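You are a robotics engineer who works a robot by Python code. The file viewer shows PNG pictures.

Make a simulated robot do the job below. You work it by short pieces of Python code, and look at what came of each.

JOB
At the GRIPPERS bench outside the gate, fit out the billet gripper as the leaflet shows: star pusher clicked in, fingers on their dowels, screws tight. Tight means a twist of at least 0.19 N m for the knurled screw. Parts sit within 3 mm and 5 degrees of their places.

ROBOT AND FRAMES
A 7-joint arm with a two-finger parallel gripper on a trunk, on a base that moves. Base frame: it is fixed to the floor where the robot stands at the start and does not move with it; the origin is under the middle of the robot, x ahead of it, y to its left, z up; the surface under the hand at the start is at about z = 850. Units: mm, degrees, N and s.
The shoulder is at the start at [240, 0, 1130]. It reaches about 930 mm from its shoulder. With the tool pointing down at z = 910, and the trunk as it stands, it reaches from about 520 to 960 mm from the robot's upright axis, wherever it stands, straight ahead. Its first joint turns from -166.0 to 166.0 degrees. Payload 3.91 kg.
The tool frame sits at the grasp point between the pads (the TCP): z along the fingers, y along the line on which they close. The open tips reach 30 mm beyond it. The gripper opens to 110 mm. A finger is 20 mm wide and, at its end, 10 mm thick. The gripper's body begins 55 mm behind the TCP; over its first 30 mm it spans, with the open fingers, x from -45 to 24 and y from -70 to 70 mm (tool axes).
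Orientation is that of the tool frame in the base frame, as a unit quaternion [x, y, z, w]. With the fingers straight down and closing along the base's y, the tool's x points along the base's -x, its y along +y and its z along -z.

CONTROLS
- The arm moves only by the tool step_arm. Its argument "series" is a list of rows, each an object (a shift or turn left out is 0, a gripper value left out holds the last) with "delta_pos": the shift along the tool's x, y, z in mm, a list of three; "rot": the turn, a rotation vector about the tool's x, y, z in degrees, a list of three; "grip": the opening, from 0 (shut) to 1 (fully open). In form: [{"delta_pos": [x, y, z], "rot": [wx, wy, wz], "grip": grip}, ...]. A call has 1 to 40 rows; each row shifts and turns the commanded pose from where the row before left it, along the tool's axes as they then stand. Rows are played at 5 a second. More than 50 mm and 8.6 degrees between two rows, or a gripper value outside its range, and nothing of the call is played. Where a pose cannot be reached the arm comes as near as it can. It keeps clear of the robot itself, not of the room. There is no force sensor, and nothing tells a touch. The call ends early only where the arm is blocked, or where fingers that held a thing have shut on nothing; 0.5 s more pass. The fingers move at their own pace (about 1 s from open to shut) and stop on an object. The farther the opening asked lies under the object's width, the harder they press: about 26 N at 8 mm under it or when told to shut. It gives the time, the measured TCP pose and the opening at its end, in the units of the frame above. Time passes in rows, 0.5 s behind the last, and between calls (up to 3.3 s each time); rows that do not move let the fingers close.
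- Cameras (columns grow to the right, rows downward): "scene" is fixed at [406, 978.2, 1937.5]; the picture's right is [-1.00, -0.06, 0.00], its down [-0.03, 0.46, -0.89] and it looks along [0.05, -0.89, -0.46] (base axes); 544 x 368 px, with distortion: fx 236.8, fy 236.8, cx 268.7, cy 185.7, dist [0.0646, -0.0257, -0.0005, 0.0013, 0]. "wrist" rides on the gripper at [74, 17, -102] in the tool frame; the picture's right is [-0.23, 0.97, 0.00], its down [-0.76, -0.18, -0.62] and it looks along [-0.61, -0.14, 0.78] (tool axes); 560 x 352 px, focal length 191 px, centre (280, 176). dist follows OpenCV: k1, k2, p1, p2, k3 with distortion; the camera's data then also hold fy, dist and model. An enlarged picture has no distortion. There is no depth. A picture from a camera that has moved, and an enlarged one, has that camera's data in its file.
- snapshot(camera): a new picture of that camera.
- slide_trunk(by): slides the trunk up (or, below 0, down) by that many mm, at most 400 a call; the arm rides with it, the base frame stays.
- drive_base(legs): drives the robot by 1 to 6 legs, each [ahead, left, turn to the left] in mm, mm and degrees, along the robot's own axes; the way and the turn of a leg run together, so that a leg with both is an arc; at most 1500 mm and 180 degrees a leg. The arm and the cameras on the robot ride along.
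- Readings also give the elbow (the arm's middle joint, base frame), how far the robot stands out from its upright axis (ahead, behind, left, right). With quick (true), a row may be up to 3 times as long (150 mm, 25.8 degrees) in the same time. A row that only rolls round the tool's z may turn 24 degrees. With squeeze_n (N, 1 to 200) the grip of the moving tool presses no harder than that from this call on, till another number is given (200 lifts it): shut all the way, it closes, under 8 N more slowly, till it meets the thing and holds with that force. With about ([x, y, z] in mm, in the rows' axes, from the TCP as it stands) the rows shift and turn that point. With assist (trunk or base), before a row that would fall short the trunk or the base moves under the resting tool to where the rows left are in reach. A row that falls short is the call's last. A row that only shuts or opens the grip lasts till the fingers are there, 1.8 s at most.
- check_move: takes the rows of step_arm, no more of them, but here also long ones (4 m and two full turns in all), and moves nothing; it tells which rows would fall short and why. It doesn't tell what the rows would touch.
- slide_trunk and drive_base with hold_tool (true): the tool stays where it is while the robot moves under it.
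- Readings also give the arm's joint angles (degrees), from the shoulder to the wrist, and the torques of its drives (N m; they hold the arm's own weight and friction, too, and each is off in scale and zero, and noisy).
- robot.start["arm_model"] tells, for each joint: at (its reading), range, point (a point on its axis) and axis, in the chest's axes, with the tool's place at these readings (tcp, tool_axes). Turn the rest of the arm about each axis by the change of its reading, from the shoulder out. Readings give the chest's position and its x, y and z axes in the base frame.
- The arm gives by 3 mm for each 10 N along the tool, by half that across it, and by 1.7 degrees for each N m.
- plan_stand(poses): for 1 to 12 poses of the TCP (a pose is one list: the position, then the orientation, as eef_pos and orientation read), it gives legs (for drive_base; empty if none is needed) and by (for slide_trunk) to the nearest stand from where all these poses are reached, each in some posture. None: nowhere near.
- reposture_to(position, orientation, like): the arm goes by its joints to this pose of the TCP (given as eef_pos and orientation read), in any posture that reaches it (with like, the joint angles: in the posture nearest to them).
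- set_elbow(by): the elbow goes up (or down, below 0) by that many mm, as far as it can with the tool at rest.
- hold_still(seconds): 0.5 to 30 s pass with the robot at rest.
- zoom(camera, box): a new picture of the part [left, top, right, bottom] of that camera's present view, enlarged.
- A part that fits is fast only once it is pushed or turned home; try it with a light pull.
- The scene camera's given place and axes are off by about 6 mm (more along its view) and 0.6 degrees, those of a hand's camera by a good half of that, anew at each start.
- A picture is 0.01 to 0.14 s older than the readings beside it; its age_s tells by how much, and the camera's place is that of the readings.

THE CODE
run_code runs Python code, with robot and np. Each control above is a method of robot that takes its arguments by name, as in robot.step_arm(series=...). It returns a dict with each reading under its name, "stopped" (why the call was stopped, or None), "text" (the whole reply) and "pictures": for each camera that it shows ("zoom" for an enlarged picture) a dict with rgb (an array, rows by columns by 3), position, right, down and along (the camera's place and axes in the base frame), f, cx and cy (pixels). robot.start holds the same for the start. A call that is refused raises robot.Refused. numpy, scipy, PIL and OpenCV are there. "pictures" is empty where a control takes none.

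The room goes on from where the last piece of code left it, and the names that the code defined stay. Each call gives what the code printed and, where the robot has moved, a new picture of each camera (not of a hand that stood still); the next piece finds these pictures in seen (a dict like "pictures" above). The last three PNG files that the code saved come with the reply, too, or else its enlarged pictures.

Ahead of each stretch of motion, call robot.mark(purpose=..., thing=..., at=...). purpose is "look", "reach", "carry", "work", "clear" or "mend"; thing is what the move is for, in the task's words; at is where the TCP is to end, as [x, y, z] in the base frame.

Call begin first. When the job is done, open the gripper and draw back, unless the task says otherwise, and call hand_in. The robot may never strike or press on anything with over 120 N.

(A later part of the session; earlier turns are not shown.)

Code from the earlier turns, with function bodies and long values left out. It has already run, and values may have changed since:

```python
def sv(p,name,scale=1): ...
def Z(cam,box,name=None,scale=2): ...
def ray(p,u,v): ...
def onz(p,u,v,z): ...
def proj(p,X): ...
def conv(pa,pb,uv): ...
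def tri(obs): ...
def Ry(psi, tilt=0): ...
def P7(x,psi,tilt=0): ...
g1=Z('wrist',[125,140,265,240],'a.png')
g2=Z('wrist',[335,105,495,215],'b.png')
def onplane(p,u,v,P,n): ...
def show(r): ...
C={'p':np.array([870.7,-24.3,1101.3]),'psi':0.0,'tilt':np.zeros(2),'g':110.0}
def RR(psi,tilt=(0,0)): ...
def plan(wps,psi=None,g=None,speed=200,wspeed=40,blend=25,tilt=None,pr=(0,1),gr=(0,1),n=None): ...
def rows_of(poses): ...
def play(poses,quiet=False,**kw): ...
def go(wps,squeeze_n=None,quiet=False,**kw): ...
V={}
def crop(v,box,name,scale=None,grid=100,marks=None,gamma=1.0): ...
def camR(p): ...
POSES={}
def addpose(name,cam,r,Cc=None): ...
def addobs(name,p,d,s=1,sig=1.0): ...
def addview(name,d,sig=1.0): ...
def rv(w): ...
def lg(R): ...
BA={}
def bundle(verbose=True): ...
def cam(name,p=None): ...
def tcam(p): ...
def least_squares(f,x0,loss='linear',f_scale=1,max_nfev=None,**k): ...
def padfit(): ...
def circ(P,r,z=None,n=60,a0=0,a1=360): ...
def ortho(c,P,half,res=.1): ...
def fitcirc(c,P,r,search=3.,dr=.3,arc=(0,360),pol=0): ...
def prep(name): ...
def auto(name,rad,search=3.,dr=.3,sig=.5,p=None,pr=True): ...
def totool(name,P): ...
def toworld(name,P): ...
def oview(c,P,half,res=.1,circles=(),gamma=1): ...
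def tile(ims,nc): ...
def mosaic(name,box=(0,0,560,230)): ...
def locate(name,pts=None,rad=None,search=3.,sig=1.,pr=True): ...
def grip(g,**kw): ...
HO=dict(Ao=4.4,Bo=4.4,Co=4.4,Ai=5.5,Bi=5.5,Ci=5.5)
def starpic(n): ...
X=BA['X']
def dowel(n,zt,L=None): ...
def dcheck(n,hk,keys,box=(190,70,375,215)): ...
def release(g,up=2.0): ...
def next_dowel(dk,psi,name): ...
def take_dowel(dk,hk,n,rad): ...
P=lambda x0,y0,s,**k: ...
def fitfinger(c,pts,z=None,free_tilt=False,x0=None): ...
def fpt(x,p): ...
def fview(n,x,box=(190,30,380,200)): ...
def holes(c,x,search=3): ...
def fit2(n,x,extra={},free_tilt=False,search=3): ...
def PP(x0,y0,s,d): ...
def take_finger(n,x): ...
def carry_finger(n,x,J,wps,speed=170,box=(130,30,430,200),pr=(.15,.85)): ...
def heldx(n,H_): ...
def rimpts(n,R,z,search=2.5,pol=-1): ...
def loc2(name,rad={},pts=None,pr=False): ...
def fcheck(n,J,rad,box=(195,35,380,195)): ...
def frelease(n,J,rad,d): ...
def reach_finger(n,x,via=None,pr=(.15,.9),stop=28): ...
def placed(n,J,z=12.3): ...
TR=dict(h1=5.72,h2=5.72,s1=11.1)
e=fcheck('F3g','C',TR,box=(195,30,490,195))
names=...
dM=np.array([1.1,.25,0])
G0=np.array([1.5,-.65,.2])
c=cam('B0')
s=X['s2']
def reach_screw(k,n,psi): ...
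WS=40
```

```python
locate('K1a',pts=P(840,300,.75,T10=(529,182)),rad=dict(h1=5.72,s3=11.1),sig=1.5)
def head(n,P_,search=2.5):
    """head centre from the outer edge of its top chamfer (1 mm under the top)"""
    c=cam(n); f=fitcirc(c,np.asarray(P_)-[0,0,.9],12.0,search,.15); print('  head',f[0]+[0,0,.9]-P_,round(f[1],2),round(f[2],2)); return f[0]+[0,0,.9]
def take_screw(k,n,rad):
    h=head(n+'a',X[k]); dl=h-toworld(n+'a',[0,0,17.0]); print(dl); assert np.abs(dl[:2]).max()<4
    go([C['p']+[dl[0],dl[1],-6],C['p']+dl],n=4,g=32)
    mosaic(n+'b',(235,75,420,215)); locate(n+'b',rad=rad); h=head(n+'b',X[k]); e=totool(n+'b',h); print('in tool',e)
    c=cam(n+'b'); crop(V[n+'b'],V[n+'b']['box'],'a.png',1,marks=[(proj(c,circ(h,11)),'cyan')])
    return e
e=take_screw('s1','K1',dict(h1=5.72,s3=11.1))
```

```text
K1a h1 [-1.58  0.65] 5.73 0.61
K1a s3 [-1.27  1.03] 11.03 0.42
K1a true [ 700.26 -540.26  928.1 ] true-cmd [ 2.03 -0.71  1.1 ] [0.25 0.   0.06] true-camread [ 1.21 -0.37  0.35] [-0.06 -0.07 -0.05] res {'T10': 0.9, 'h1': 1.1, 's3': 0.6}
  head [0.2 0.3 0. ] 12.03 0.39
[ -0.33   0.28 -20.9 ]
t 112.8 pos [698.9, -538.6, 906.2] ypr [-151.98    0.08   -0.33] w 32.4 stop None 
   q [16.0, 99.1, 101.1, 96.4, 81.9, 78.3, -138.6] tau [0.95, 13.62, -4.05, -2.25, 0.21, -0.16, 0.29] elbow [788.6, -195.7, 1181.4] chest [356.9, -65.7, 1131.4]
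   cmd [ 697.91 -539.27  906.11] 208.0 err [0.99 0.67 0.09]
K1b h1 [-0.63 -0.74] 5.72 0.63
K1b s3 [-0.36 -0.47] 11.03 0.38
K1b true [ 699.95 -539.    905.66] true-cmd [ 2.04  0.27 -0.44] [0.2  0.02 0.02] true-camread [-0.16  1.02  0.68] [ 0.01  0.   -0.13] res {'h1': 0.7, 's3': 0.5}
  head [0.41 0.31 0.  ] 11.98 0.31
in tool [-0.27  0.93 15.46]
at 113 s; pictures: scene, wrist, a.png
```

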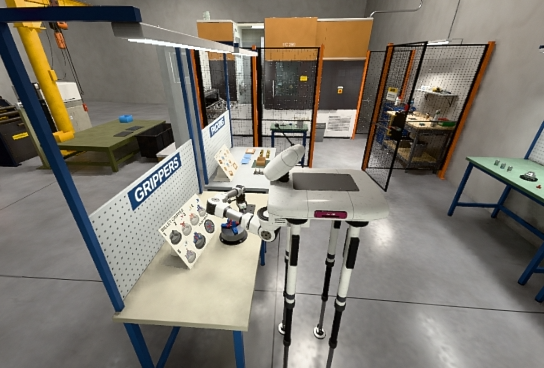

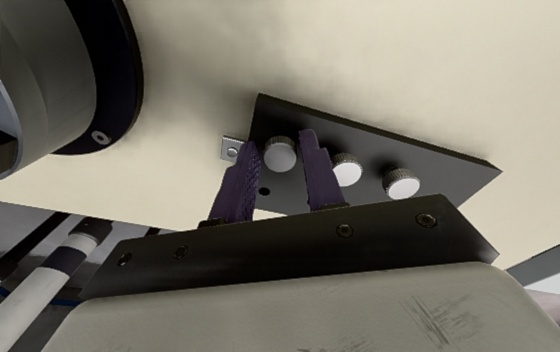

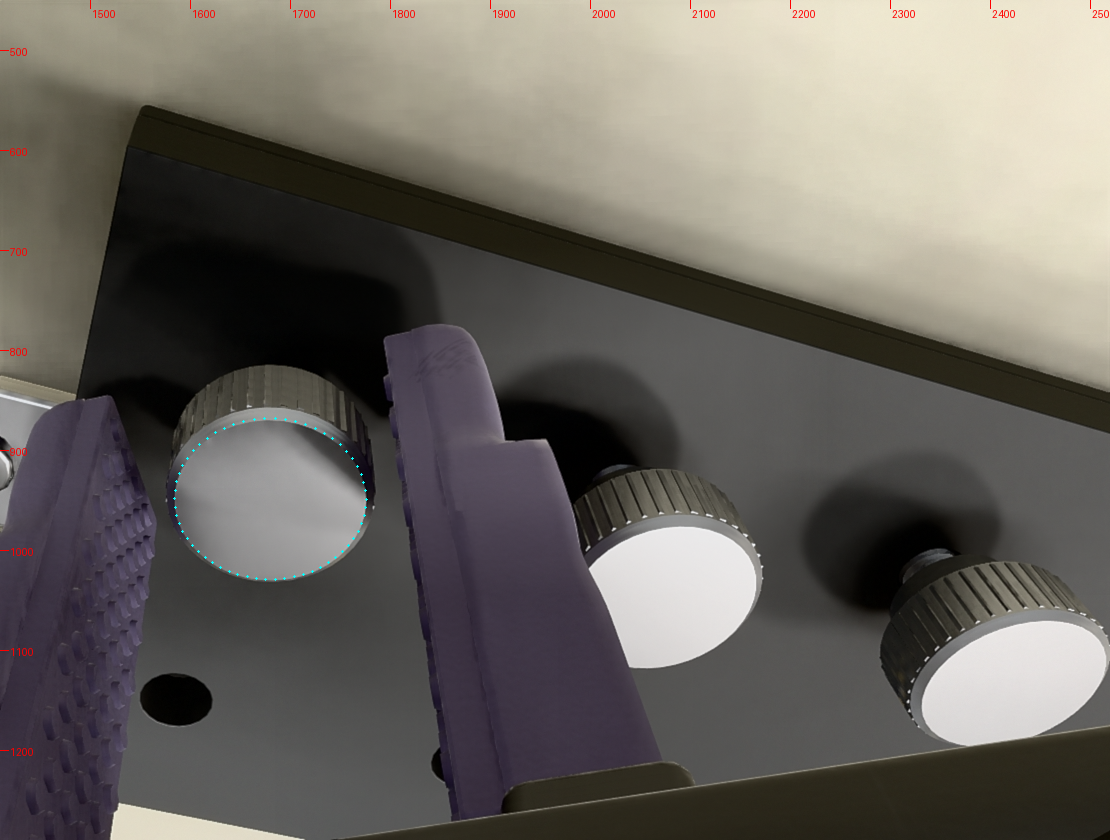

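```python
zh=e[2]
r=grip(0); z0=r['eef_pos'][2]; t0=r['joint torques']
def carry_screw(n,J,psi,wps,z=1006):
    tgt=np.r_[X[J+'o'][:2],z]-G0; p0=C['p'].copy()
    ps=plan([np.r_[p0[:2],985]]+wps+[np.r_[tgt[:2],1038],tgt],psi=psi,pr=(.25,.85),speed=160,blend=30)
    ck=robot.check_move(series=rows_of(ps[:40]))['text']; print(len(ps),ck); assert 'every row' in ck
    robot.mark(purpose='carry',thing='knurled screw',at=tgt.tolist()); play(ps)
    mosaic(n,(130,30,430,215)); prep(n); c=cam(n)
    crop(V[n],V[n]['box'],'a.png',.7,marks=[(proj(c,[X[k]+[0,0,12.3] for k in HO]),'cyan')],gamma=.8)
    crop(V[n],(1540,660,1820,1050),'b.png',2.5,gamma=.6)
robot.mark(purpose='carry',thing='knurled screw',at=[792.3,-336.1,1006])
r=go([C['p']+[0,0,7]],n=2)
assert r['eef_pos'][2]-z0>4 and abs(r['joint torques'][1]-t0[1])<1.5
carry_screw('K1c','C',240,[])
```

```text
t 113.6 pos [697.2, -538.6, 905.2] ypr [-151.98    0.08   -0.33] w 22.9 stop None 
   q [16.0, 99.1, 101.1, 96.4, 81.9, 78.3, -138.7] tau [1.14, 13.83, -4.09, -2.39, 0.16, -0.1, 0.34] elbow [788.6, -195.7, 1181.4] chest [356.8, -65.6, 1131.4]
   cmd [ 697.91 -539.27  906.11] 208.0 err [-0.71  0.67 -0.91]
t 114.4 pos [699.1, -537.4, 912.0] ypr [-151.98    0.08   -0.33] w 22.9 stop None 
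   q [15.9, 99.6, 100.6, 96.4, 81.3, 78.7, -138.5] tau [1.23, 14.46, -4.38, -2.38, 0.07, -0.02, 0.28] elbow [791.3, -195.4, 1186.3] chest [356.9, -65.6, 1131.4]
   cmd [ 697.91 -539.27  913.11] 208.0 err [ 1.19  1.87 -1.11]
14 every row is in reach
t 117.6 pos [792.5, -333.3, 1007.4] ypr [-120.15   -0.26   -0.02] w 22.9 stop None 
   q [-21.2, 109.0, 88.9, 116.6, 72.4, 82.4, -154.2] tau [1.41, 10.8, -3.76, -3.28, 0.19, -0.12, 0.32] elbow [786.3, 26.4, 1249.9] chest [356.8, -65.6, 1131.1]
   cmd [ 792.34 -336.12 1005.8 ] 240.0 err [0.16 2.82 1.6 ]
at 118 s; pictures: scene, wrist, a.png, b.png
```

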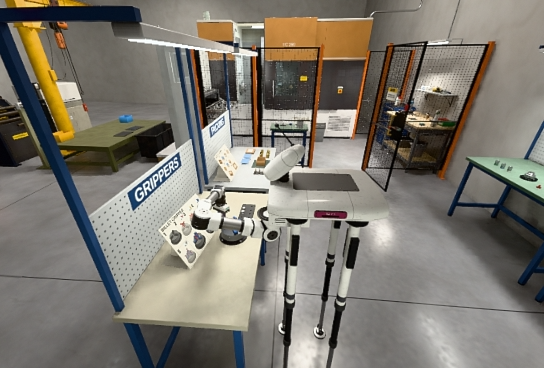

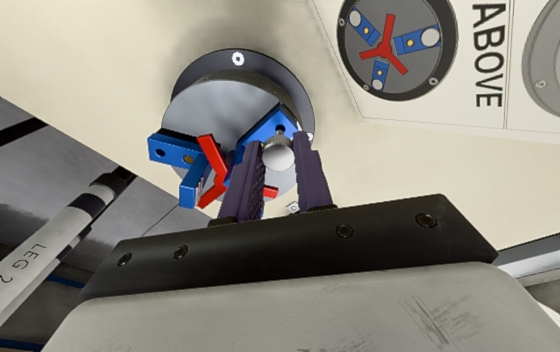

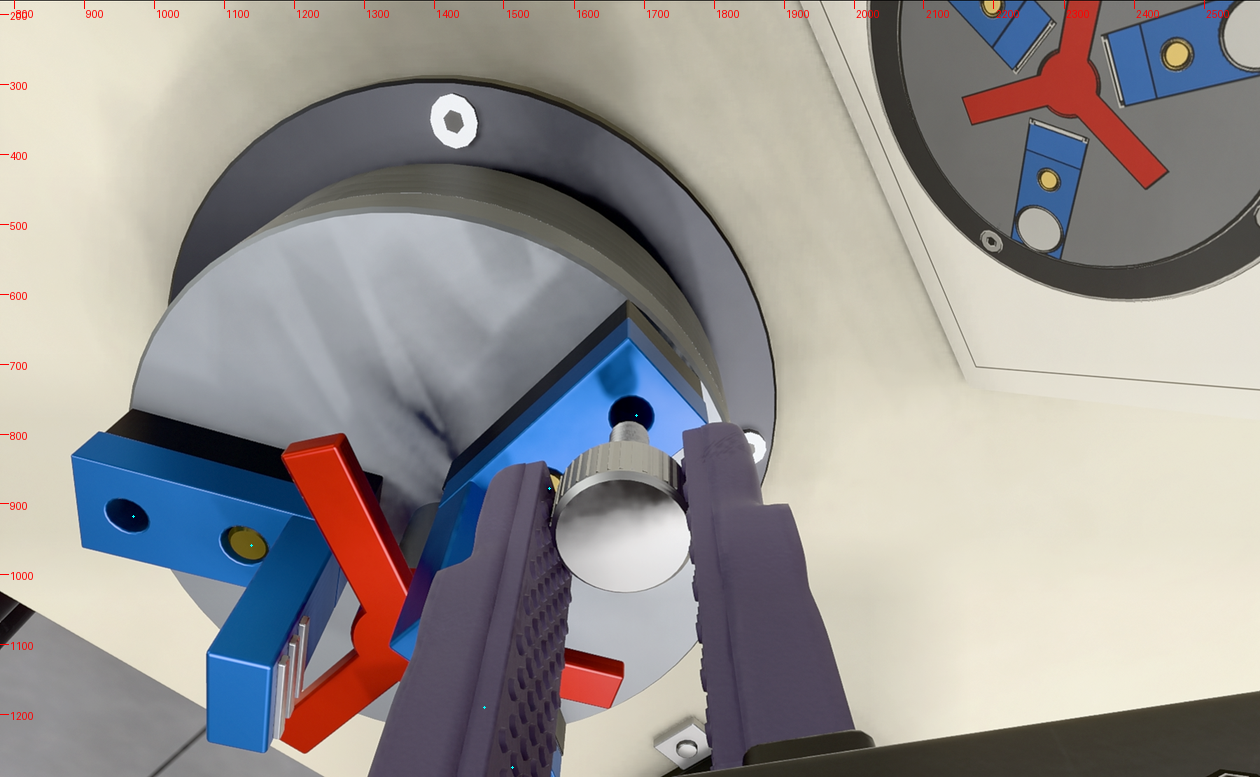

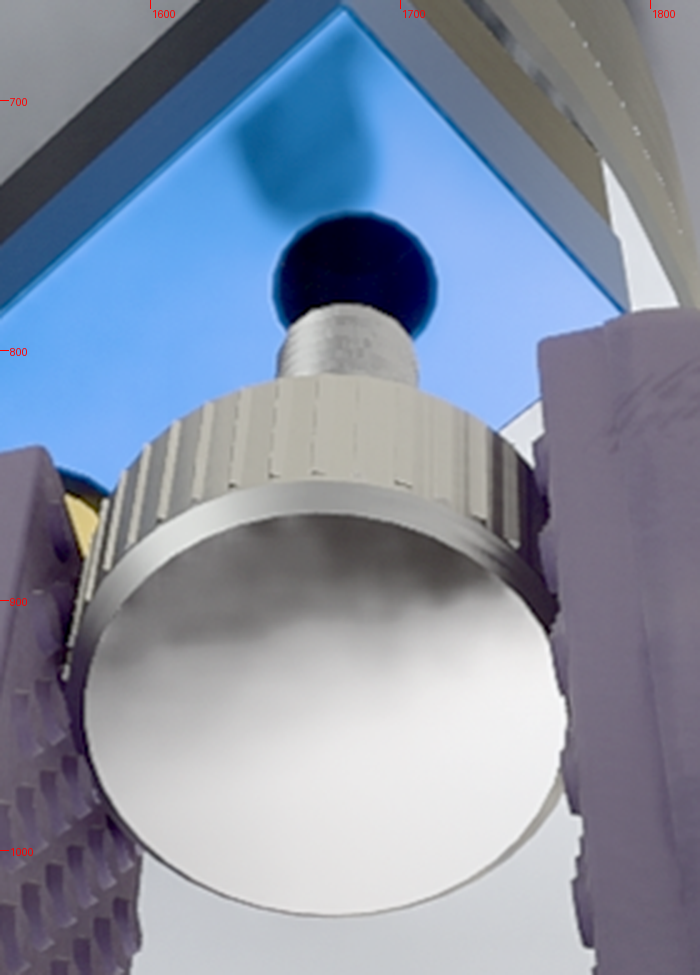

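```python
for J,d in (('A',(.17,1.1)),('B',(-.55,.1)),('C',(.42,.34))): X[J+'f']=X[J+'o']+[d[0],d[1],12.3]
loc2('K1c',dict(Af=4.8,Cf=4.8),pr=True)
def screwtip(n,zh,Ls=(34,35,36,37,38)):
    c=cam(n); f=fitcirc(c,toworld(n,[0,0,zh]),11,2,.05); h=head(n,toworld(n,[0,0,zh])); print('top',totool(n,f[0]),f[1:],totool(n,h))
    a=np.degrees(np.arctan2(*(c['position']-h)[[1,0]]))
    for l in Ls:
        b=fitcirc(c,h-[0,0,l],4,1.5,.01,arc=(a-80,a+80)); print(l,b[0]-h,b[1:])
    return h,b[0]
h,b=screwtip('K1c',zh); print(h-X['Cf'])
```

```text
K1c Af [0.13 0.01] 4.53 0.49
K1c Cf [ 0.03 -0.01] 4.82 0.39
K1c true [ 793.94 -335.4  1007.07] true-cmd [1.6  0.72 1.27] [-0.17  0.11 -0.02] rim 25 / 27 {'Af': 0.8, 'Cf': 0.3}
  head [0.24 0.78 0.  ] 11.84 0.27
top [ 0.53 -0.13 15.46] (np.float64(10.975779908585825), np.float64(0.4662282635057167)) [ 0.79 -0.18 15.46]
34 [  1.05  -0.17 -34.  ] (np.float64(3.8340297926997353), np.float64(0.5882597854820939))
35 [  0.7   -0.54 -35.  ] (np.float64(3.85814691020947), np.float64(0.5869409768193249))
36 [  0.35  -0.89 -36.  ] (np.float64(3.8851196219954693), np.float64(0.5878502983385336))
37 [  0.    -1.25 -37.  ] (np.float64(3.908588414272537), np.float64(0.5865535128055588))
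38 [ -0.34  -1.63 -38.  ] (np.float64(3.945194990026341), np.float64(0.5869317528268909))
[-0.11  1.76 47.35]
at 118 s; pictures: none, as the robot has not moved
```

```python
tT=totool('K1c',h+[.17,-1.07,-36.5]); hT=np.array([.53,-.13,zh])
def scheck(n,J,rad,box=(135,60,320,185),pic=True):
    mosaic(n,box); loc2(n,rad); c=cam(n); f=fitcirc(c,toworld(n,hT),11,2.5,.05)
    e=toworld(n,tT)-X[J+'o']; print('  tip-jawhole',e,'head',toworld(n,hT)-X[J+'o'],'slip',totool(n,f[0])-hT,round(f[1],2))
    if pic: crop(V[n],V[n]['box'],'a.png',1,gamma=.7,marks=[(proj(c,circ(X[J+'f'],4.8,n=24)),'yellow'),(proj(c,circ(X['H'],80)),'cyan')])
    return e
r=go([C['p']+[-.33,-.9,-8]],n=3)
e=scheck('K1d','C',dict(Af=4.7))
if np.linalg.norm(e[:2]-[.3,.25])<1.0:
    r=go([C['p']+[.3-e[0],.25-e[1],-1.5],C['p']+[.3-e[0],.25-e[1],-6]],n=3)
    e=scheck('K1e','C',dict(Af=4.7))
```

```text
t 118.5 pos [793.2, -337.9, 998.6] ypr [-120.16   -0.16    0.04] w 22.9 stop None 
   q [-20.7, 108.5, 90.0, 116.7, 73.3, 81.7, -154.6] tau [1.4, 10.68, -3.77, -3.35, 0.15, -0.16, 0.34] elbow [789.1, 23.5, 1243.7] chest [356.9, -65.7, 1131.1]
   cmd [ 792.01 -337.02  997.8 ] 240.0 err [ 1.19 -0.88  0.8 ]
K1d true [ 793.78 -337.28  998.15] true-cmd [ 1.77 -0.26  0.35] [-0.17 -0.01 -0.04] rim 21 / 22 {'Af': 0.7}
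  tip-jawhole [ 0.43 -0.85 14.24] head [ 0.09 -0.03 50.73] slip [-0.  0.  0.] 10.97
at 119 s; pictures: scene, wrist, a.png
```

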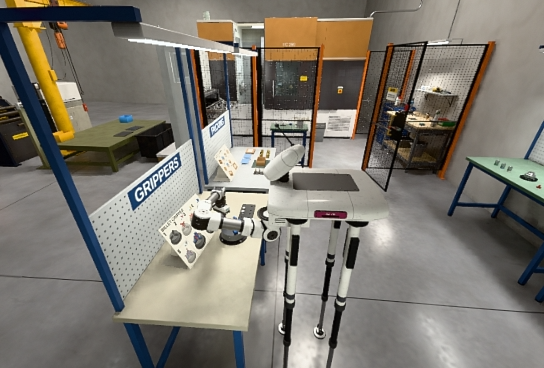

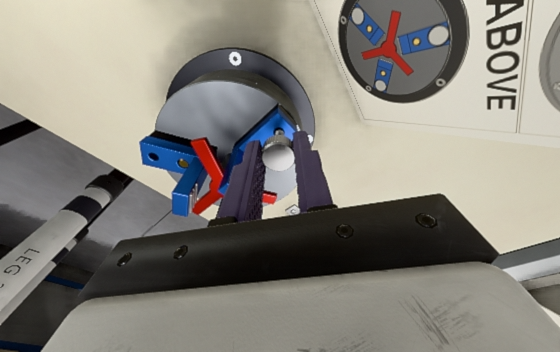

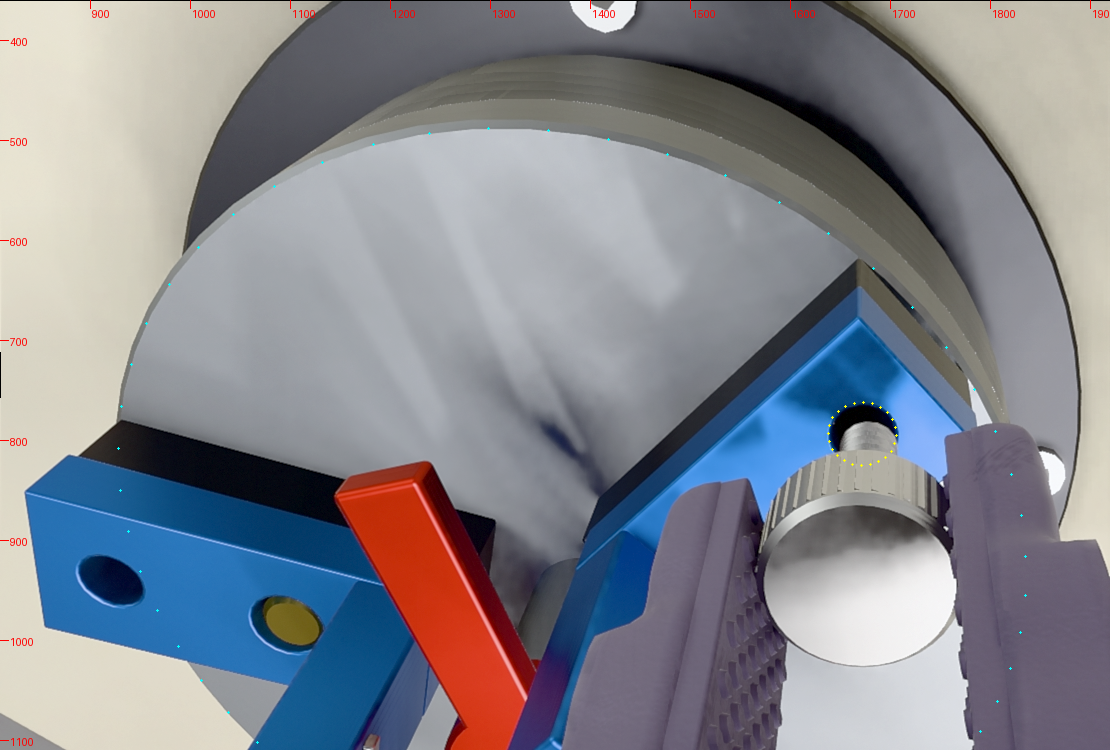

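```python
r=go([C['p']+[-.15,.95,-.5],C['p']+[-.15,1.0,-5.5]],n=4,blend=1)
e=scheck('K1e','C',dict(Af=4.7))
if e[2]<10.3:
    r=go([C['p']+[-.7*e[0],-.7*e[1],-(e[2]-1.8)]],n=3)
    e=scheck('K1f','C',dict(Af=4.7),box=(125,60,310,185))
```

```text
t 119.5 pos [791.2, -335.3, 994.3] ypr [-120.15   -0.26   -0.02] w 22.9 stop None 
   q [-20.8, 108.3, 90.5, 117.1, 73.8, 81.2, -154.8] tau [1.16, 10.7, -3.67, -2.96, 0.19, -0.18, 0.28] elbow [787.9, 26.8, 1241.4] chest [356.9, -65.6, 1131.1]
   cmd [ 791.86 -336.02  992.3 ] 240.0 err [-0.66  0.72  2.  ]
K1e true [ 792.98 -336.22  993.79] true-cmd [ 1.12 -0.2   1.49] [-0.21 -0.    0.03] rim 19 / 21 {'Af': 0.3}
  tip-jawhole [-0.37  0.18  9.88] head [-0.7   1.02 46.37] slip [-0.    0.01  0.  ] 10.97
t 120.5 pos [793.8, -336.3, 985.0] ypr [-120.15   -0.26   -0.02] w 22.6 stop None 
   q [-20.6, 107.7, 91.5, 117.2, 74.7, 80.6, -154.9] tau [1.11, 11.48, -3.65, -3.16, 0.12, -0.03, 0.34] elbow [788.0, 22.7, 1241.7] chest [356.8, -65.7, 1131.1]
   cmd [ 792.12 -336.14  984.22] 240.0 err [ 1.68 -0.16  0.78]
K1f true [ 794.18 -336.56  985.36] true-cmd [ 2.06 -0.41  1.13] [-0.23  0.11 -0.11] rim 17 / 19 {'Af': 0.2}
  tip-jawhole [ 0.72 -0.19  1.44] head [ 0.47  0.67 37.94] slip [-0.07  0.05  0.  ] 11.1
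at 120 s; pictures: scene, wrist, a.png
```

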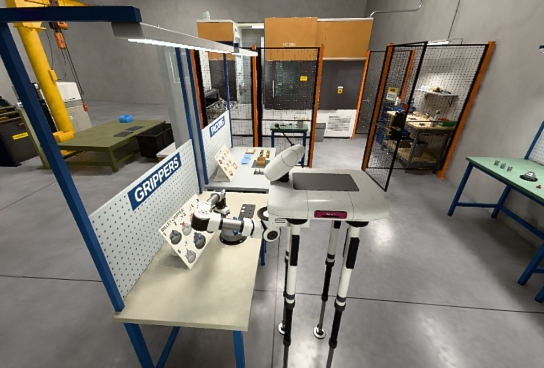

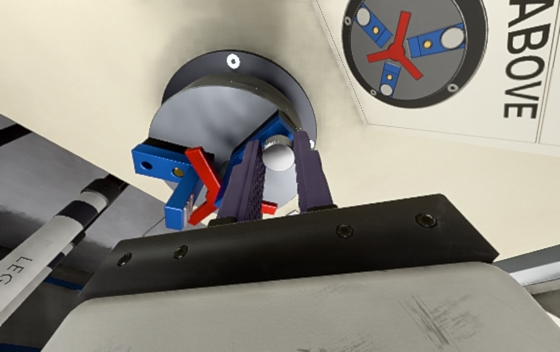

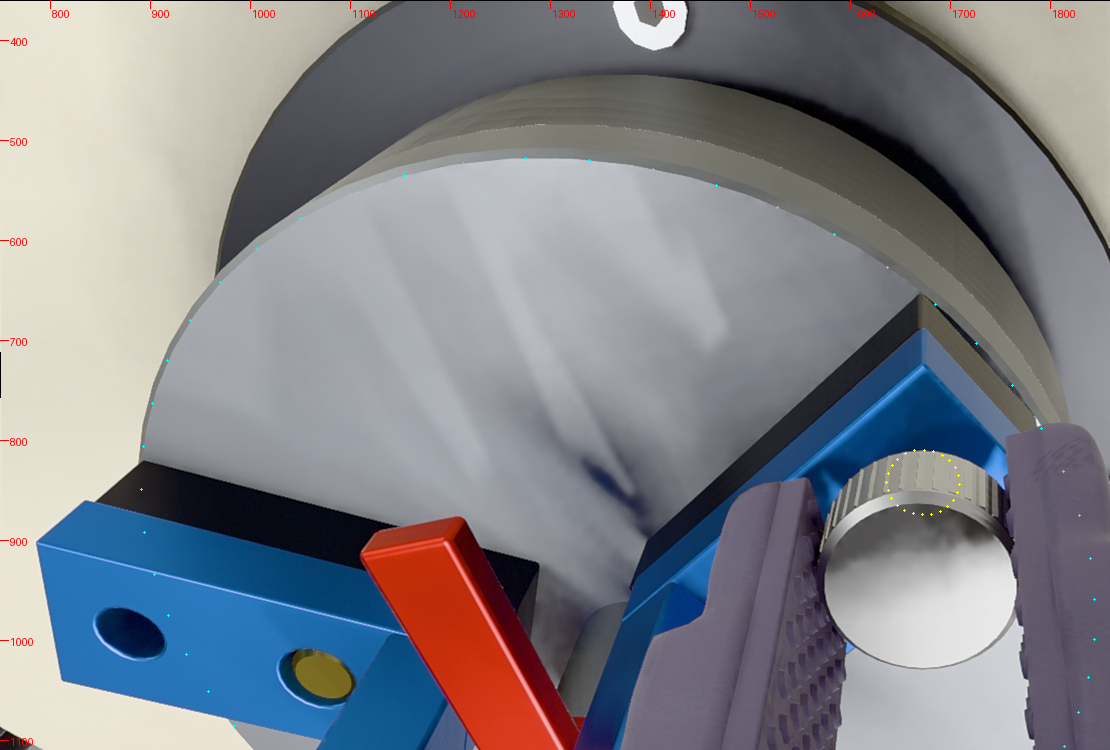

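```python
robot.mark(purpose='work',thing='knurled screw',at=(C['p']+[-.6,-.2,-4.5]).tolist())
r=go([C['p']+[-.6,-.15,-.5],C['p']+[-.6,-.15,-4.5]],n=3,blend=1)
e=scheck('K1g','C',dict(Af=4.7),box=(125,60,310,185))
```

```text
t 121.2 pos [792.7, -335.5, 982.9] ypr [-120.16   -0.21    0.14] w 22.6 stop None 
   q [-20.5, 107.6, 91.8, 117.2, 75.0, 80.4, -155.0] tau [1.55, 9.1, -1.65, -2.3, 0.17, -0.23, 0.31] elbow [790.6, 23.7, 1235.8] chest [356.3, -64.9, 1130.0]
   cmd [ 791.52 -336.29  979.72] 240.0 err [1.18 0.79 3.18]
K1g true [ 793.82 -336.72  983.72] true-cmd [ 2.29 -0.42  4.  ] [-0.18 -0.07 -0.07] rim 18 / 19 {'Af': 0.5}
  tip-jawhole [ 0.52 -0.3  -0.19] head [ 0.15  0.52 36.31] slip [-0.24  0.18  0.  ] 10.97
at 121 s; pictures: scene, wrist, a.png
```

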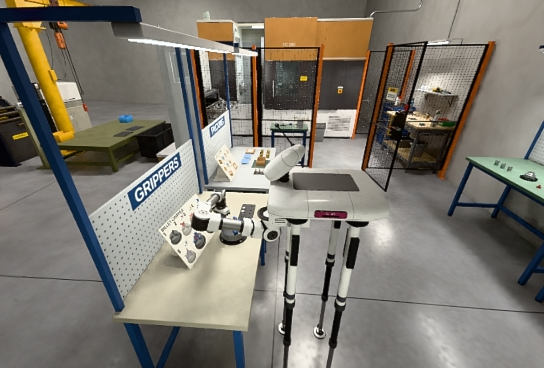

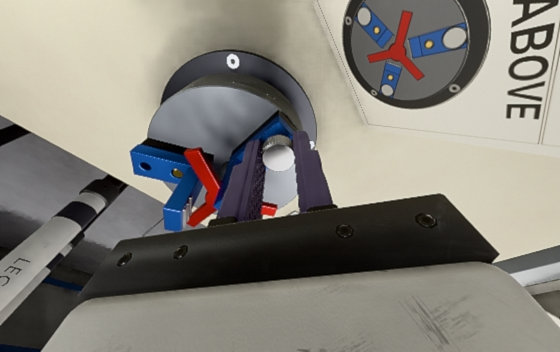

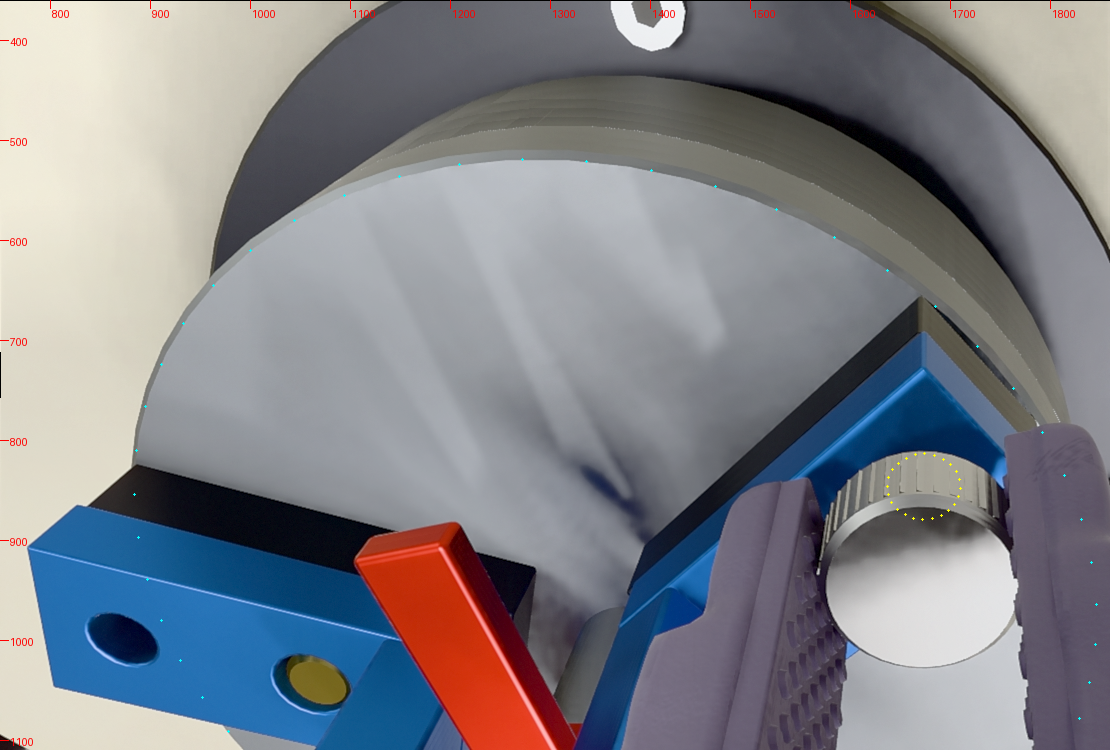

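```python
def turn(deg,d=(0,0,0),w=20,**kw):
    """roll by deg (negative = clockwise); the shift d goes into the slow first and last rows"""
    d=np.array(d,float); s=np.sign(deg); a=abs(deg); ps=[]; p=C['p'].copy(); psi=C['psi']
    if a<=16: steps=[a/2]*2
    else:
        m=int(np.ceil((a-16)/w)); steps=[8]+[(a-16)/m]*m+[8]
    for i,st in enumerate(steps):
        if i in (0,len(steps)-1): p=p+d/2
        psi+=s*st; ps.append((p.copy(),psi,C['tilt'],None))
    return play(ps,**kw)
def wbox(n,J):
    R=RR(C['psi']); cR=R@BA['Mt'][1]; c=dict(position=C['p']+G0+R@BA['Mt'][0],right=cR[:,0],down=cR[:,1],along=cR[:,2],f=191.4,cx=280,cy=176)
    uv=proj(c,np.vstack([circ(X['H'],86),circ(X['H'],78,945)])); lo=uv.min(0); hi=uv.max(0)
    return (max(0,min(lo[0],250)),max(0,min(lo[1],115)),min(560,max(hi[0],310)),min(215,max(hi[1],178)))
def tcheck(n,J,rad={}):
    mosaic(n,wbox(n,J)); loc2(n,rad); c=cam(n); f=fitcirc(c,toworld(n,hT),11,2.5,.05)
    print('  head',toworld(n,hT)-X[J+'o'],'slip',totool(n,f[0])-hT,round(f[1],2))
    crop(V[n],V[n]['box'],'a.png',.75,gamma=.7,marks=[(proj(c,[X[j+'f'] for j in 'ABC']),'yellow'),(proj(c,circ(X['H'],80)),'cyan')])
r=turn(-120,[.4,-.2,-.3])
tcheck('K1h','C')
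```

```text
t 123.2 pos [792.8, -335.3, 982.5] ypr [120.41  -0.1    0.06] w 22.6 stop None 
   q [-20.3, 99.2, 86.7, 117.1, 80.1, 88.7, -37.2] tau [0.69, 9.82, -2.16, -2.77, 0.77, 0.0, 0.37] elbow [800.7, 27.6, 1189.1] chest [356.2, -65.0, 1129.6]
   cmd [ 791.92 -336.49  979.42] 120.0 err [0.88 1.19 3.08]
K1h true [ 793.7  -336.63  982.4 ] true-cmd [ 1.78 -0.14  2.97] [-0.08  0.17  0.42] rim 29 / 31 {}
  head [ 0.2  -0.27 34.98] slip [-0.18  0.15  0.  ] 10.93
at 123 s; pictures: scene, wrist, a.png
```

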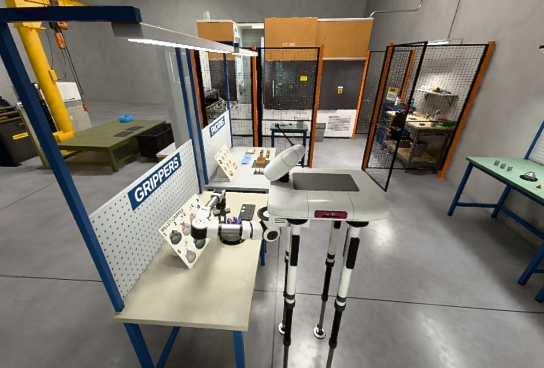

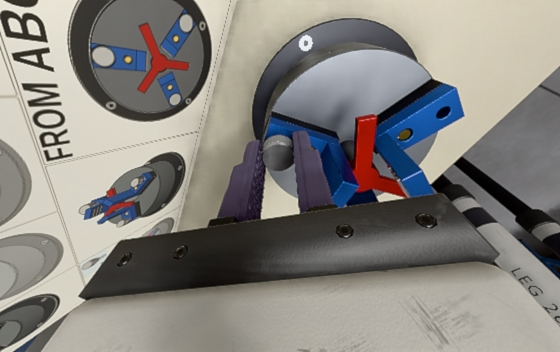

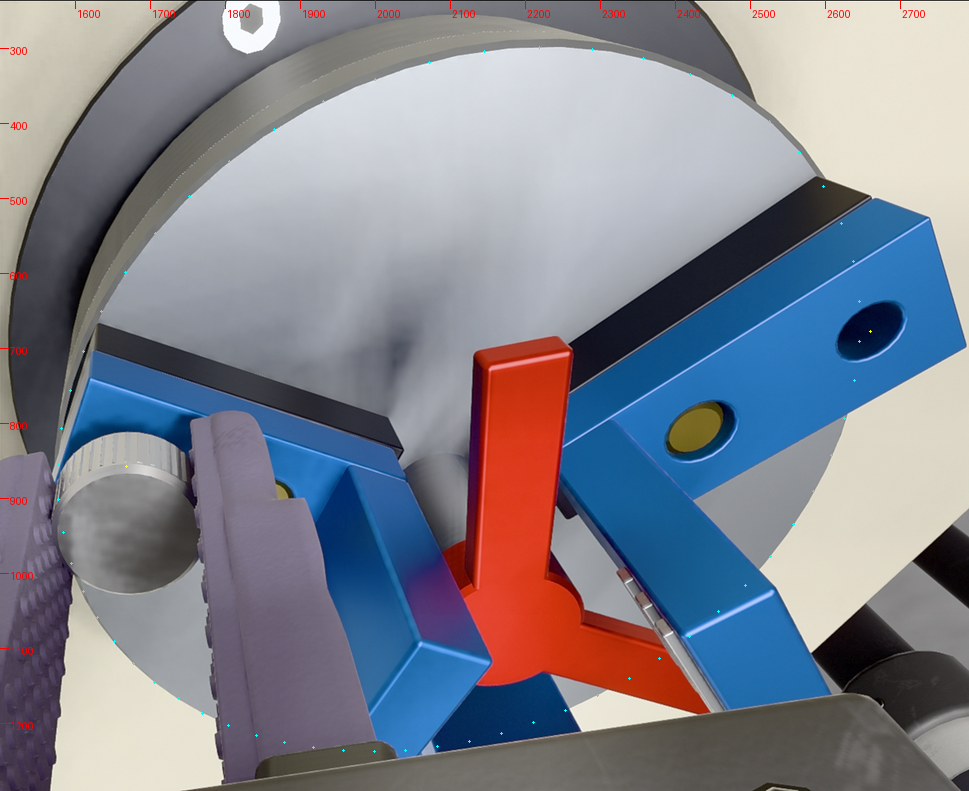

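```python
r=turn(-198,[0,0,-.9])
tcheck('K1i','C')
```

```text
t 126.1 pos [793.6, -335.3, 982.5] ypr [-77.5   -0.09   0.07] w 22.6 stop None 
   q [-19.4, 91.4, 81.6, 117.1, 85.0, 96.8, 159.5] tau [2.86, 10.09, -2.61, -1.71, 0.12, -0.88, 0.38] elbow [809.5, 21.3, 1140.2] chest [356.4, -65.3, 1126.6]
   cmd [ 791.92 -336.49  978.52] -78.0 err [1.68 1.19 3.98]
K1i true [ 793.58 -336.68  982.14] true-cmd [ 1.65 -0.19  3.62] [-0.07 -0.17  0.51] rim 27 / 28 {}
  head [-0.46  0.56 34.73] slip [-0.19  0.18  0.  ] 10.98
at 126 s; pictures: scene, wrist, a.png
```

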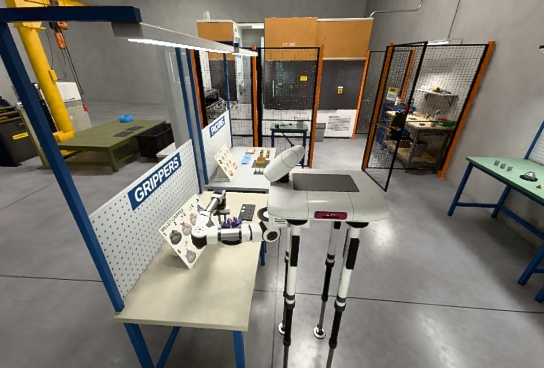

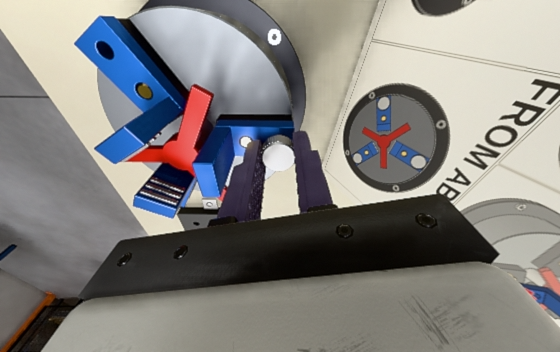

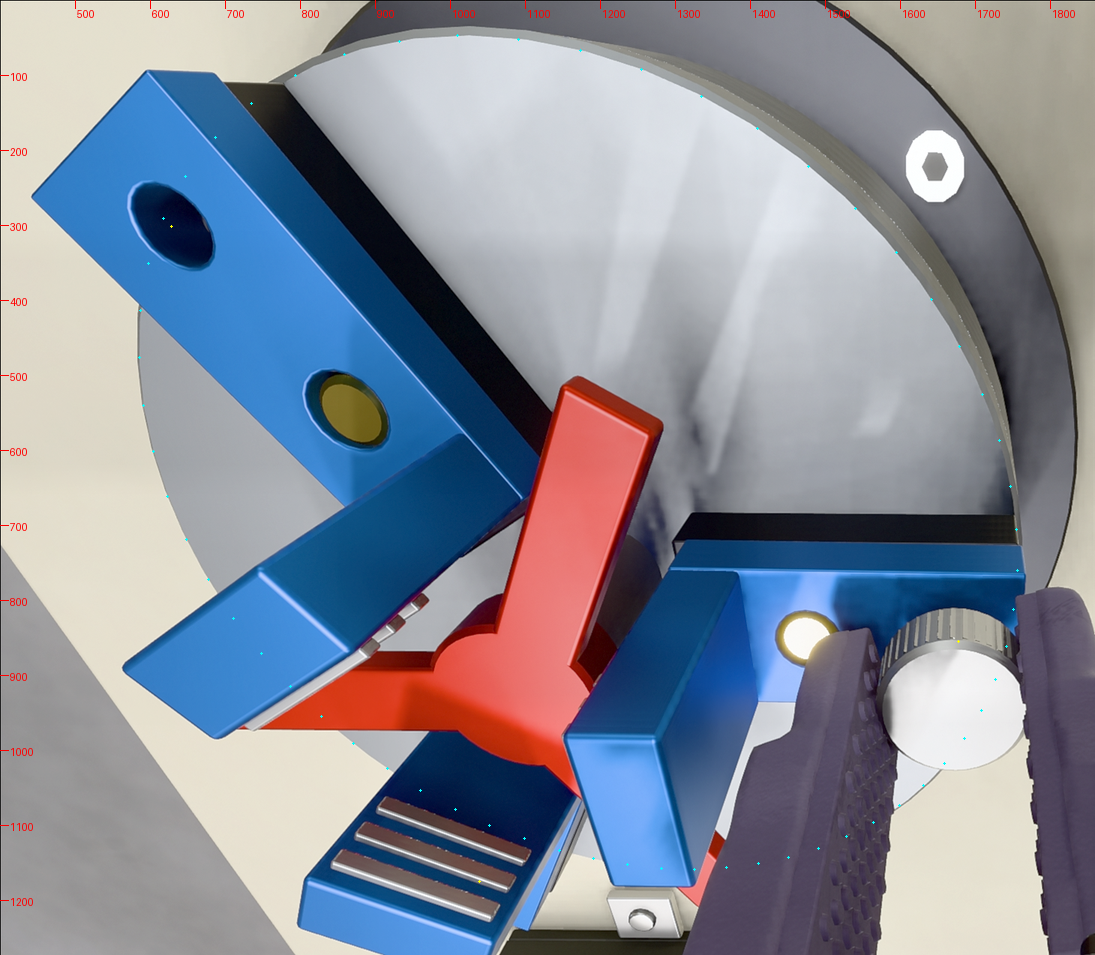

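```python
def windback(deg,up):
    p=C['p'].copy(); psi=C['psi']; t=C['tilt']; ps=[]
    if up>2.5: p=p+[0,0,up-1.5]; up=1.5; ps.append((p.copy(),psi,t,31))
    ps.append((p.copy(),psi,t,31))
    m=int(np.ceil((deg-16)/23)); steps=[8]+[(deg-16)/m]*m+[8]
    for i,st in enumerate(steps):
        if i==0: p=p+[0,0,up]
        psi+=st; ps.append((p.copy(),psi,t,None))
    return play(ps)
def headz(n,J,z0=34):
    """height of the head's top over the jaw, taking it to stand on the hole's axis"""
    c=cam(n); f=fitcirc(c,X[J+'o']+[0,0,z0],11,3,.05); o=c['position']; d=f[0]-o
    t=((X[J+'o'][:2]-o[:2])@d[:2])/(d[:2]@d[:2]); Q=o+t*d; print('  head top over jaw',(Q-X[J+'o']),'r',round(f[1]*t,2),'score',round(f[2],2),'in tool',totool(n,Q)); return Q
for k,a in (('g0',43.9),('g1',133.9),('g2',-136.1),('g3',-46.1)): X[k]=np.r_[X['H'][:2]+89*np.array([np.cos(np.radians(a)),np.sin(np.radians(a))]),858]
for n,k in (('P0','g1'),('D3d','g2'),('F1c','g2'),('F2c','g1'),('F3d','g3'),('K1c','g0'),('K1i','g0')):
    f=fitcirc(cam(n),X[k],6,2,.6); print(n,k,f[0]-X[k],f[1:])
for n in ('K1g','K1h','K1i'): headz(n,'C',35)
r=windback(322,4.5)
mosaic('K1j',wbox('K1j','C')); loc2('K1j',dict(Af=4.7)); Q=headz('K1j','C')
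```

```text
P0 g1 [-0.17 -0.    0.  ] (np.float64(6.032397189492915), np.float64(0.3578857798159815))
D3d g2 [0.31 0.01 0.  ] (np.float64(6.045610004992681), np.float64(0.41184446962125837))
F1c g2 [-0.04  0.17  0.  ] (np.float64(6.067115604221861), np.float64(0.3429057514848636))
F2c g1 [-0.17 -0.25  0.  ] (np.float64(6.0613641650569825), np.float64(0.49296917893368875))
F3d g3 [-0.16 -0.42  0.  ] (np.float64(6.063502108816607), np.float64(0.3743903475844485))
K1c g0 [-0.54  0.09  0.  ] (np.float64(6.084688841787001), np.float64(0.50232767737706))
K1i g0 [ 0.06 -0.17  0.  ] (np.float64(6.062444636541009), np.float64(0.4485439350962761))
  head top over jaw [-0.02  0.02 35.87] r 11.02 score 0.47 in tool [ 0.01 -0.02 15.89]
  head top over jaw [-0.07 -0.02 34.71] r 10.96 score 0.32 in tool [ 0.17 -0.02 15.73]
  head top over jaw [-0.23  0.01 34.12] r 11.06 score 0.4 in tool [-0.06 -0.03 16.07]
t 130.2 pos [792.3, -334.7, 984.7] ypr [-115.67    0.04    0.16] w 30.6 stop None 
   q [-20.4, 110.1, 93.0, 117.3, 73.2, 78.4, -158.9] tau [1.62, 10.25, -3.61, -3.51, 0.16, -0.05, 0.36] elbow [786.0, 21.0, 1250.3] chest [357.2, -64.5, 1128.3]
   cmd [ 791.92 -336.49  983.02] 244.0 err [0.38 1.79 1.68]
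K1j true [ 793.12 -336.28  983.79] true-cmd [1.19 0.21 0.76] [-0.02 -0.15  0.37] rim 24 / 27 {'Af': 2.5}
  head top over jaw [-0.19  0.16 34.38] r 11.04 score 0.44 in tool [-0.08  0.58 17.45]
at 130 s; pictures: scene, wrist, 934_zoom.png, 935_zoom.png, 936_zoom.png
```

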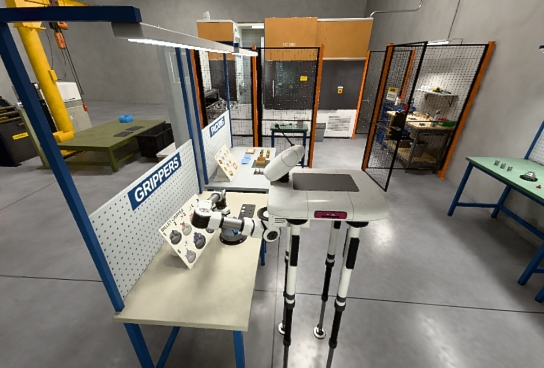

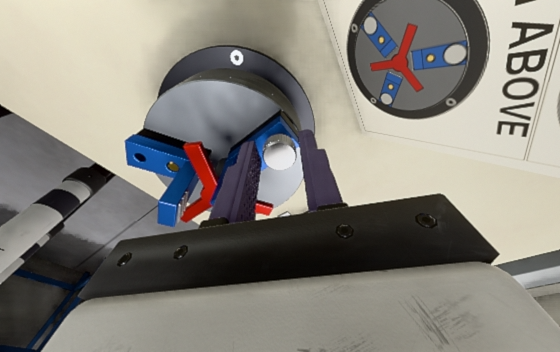

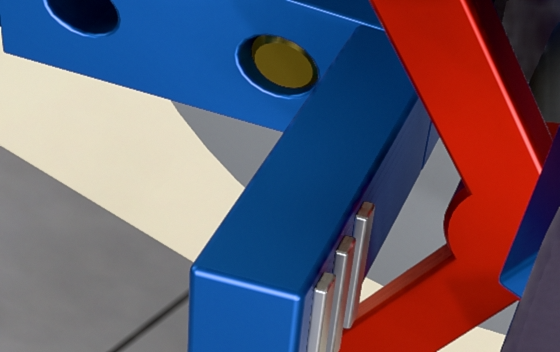

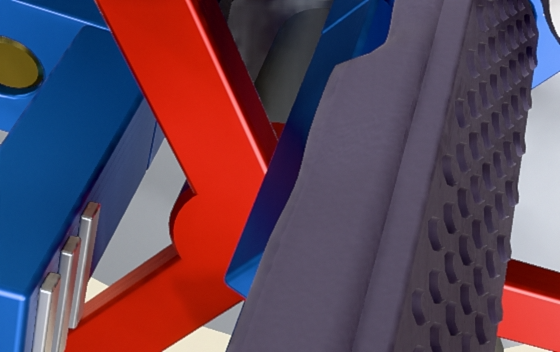

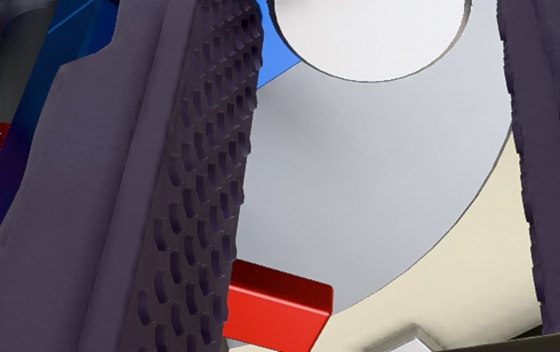

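```python
c=cam('K1b'); s=fitcirc(c,X['s3'],11,1,.1)[0]
crop(V['K1b'],(2270,970,2520,1210),'b.png',4,gamma=.45,marks=[(proj(c,circ(s-[0,0,11],12)),'cyan'),(proj(c,circ(s-[0,0,18],8.5,n=40)),'red'),(proj(c,circ(s-[0,0,24.4],4,n=20)),'yellow')])
def stroke(deg,dz,sq=15,dxy=(0,0),w=20):
    p=C['p']+[dxy[0],dxy[1],0]; psi=C['psi']; t=C['tilt']; ps=[]
    if np.hypot(*dxy)>0: ps.append((p.copy(),psi,t,None))
    ps.append((p.copy(),psi,t,0))
    m=int(np.ceil((deg-16)/w)); steps=[8]+[(deg-16)/m]*m+[8]
    for i,st in enumerate(steps):
        if i==0: p=p+[0,0,dz]
        psi-=st; ps.append((p.copy(),psi,t,None))
    return play(ps,squeeze_n=sq)
def hcheck(n,J,rad,z0):
    mosaic(n,wbox(n,J)); loc2(n,rad); Q=headz(n,J,z0); c=cam(n)
    crop(V[n],V[n]['box'],'a.png',.7,gamma=.7,marks=[(proj(c,[X[j+'f'] for j in 'ABC']),'yellow'),(proj(c,circ(Q,11,n=24)),'red')]); return Q
r=stroke(324,-1.1)
Q=hcheck('K1k','C',dict(Af=4.7,g0=6.05),33.2)
```

```text
t 135.2 pos [793.4, -334.8, 982.3] ypr [-80.18   0.01  -0.16] w 22.9 stop None 
   q [-19.4, 90.3, 82.1, 117.2, 85.9, 97.0, 162.2] tau [1.15, 10.7, -3.16, -1.75, 0.19, -0.1, 0.39] elbow [805.5, 21.4, 1143.0] chest [357.3, -64.7, 1135.6]
   cmd [ 791.92 -336.49  981.92] -80.0 err [1.48 1.69 0.38]
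K1k true [ 793.61 -336.64  982.69] true-cmd [ 1.69 -0.14  0.77] [ 0.14  0.05 -0.06] rim 30 / 34 {'Af': 0.8, 'g0': 0.1}
  head top over jaw [-0.28  0.02 32.97] r 11.08 score 0.42 in tool [-0.14 -0.07 17.77]
at 135 s; pictures: scene, wrist, b.png, a.png
```

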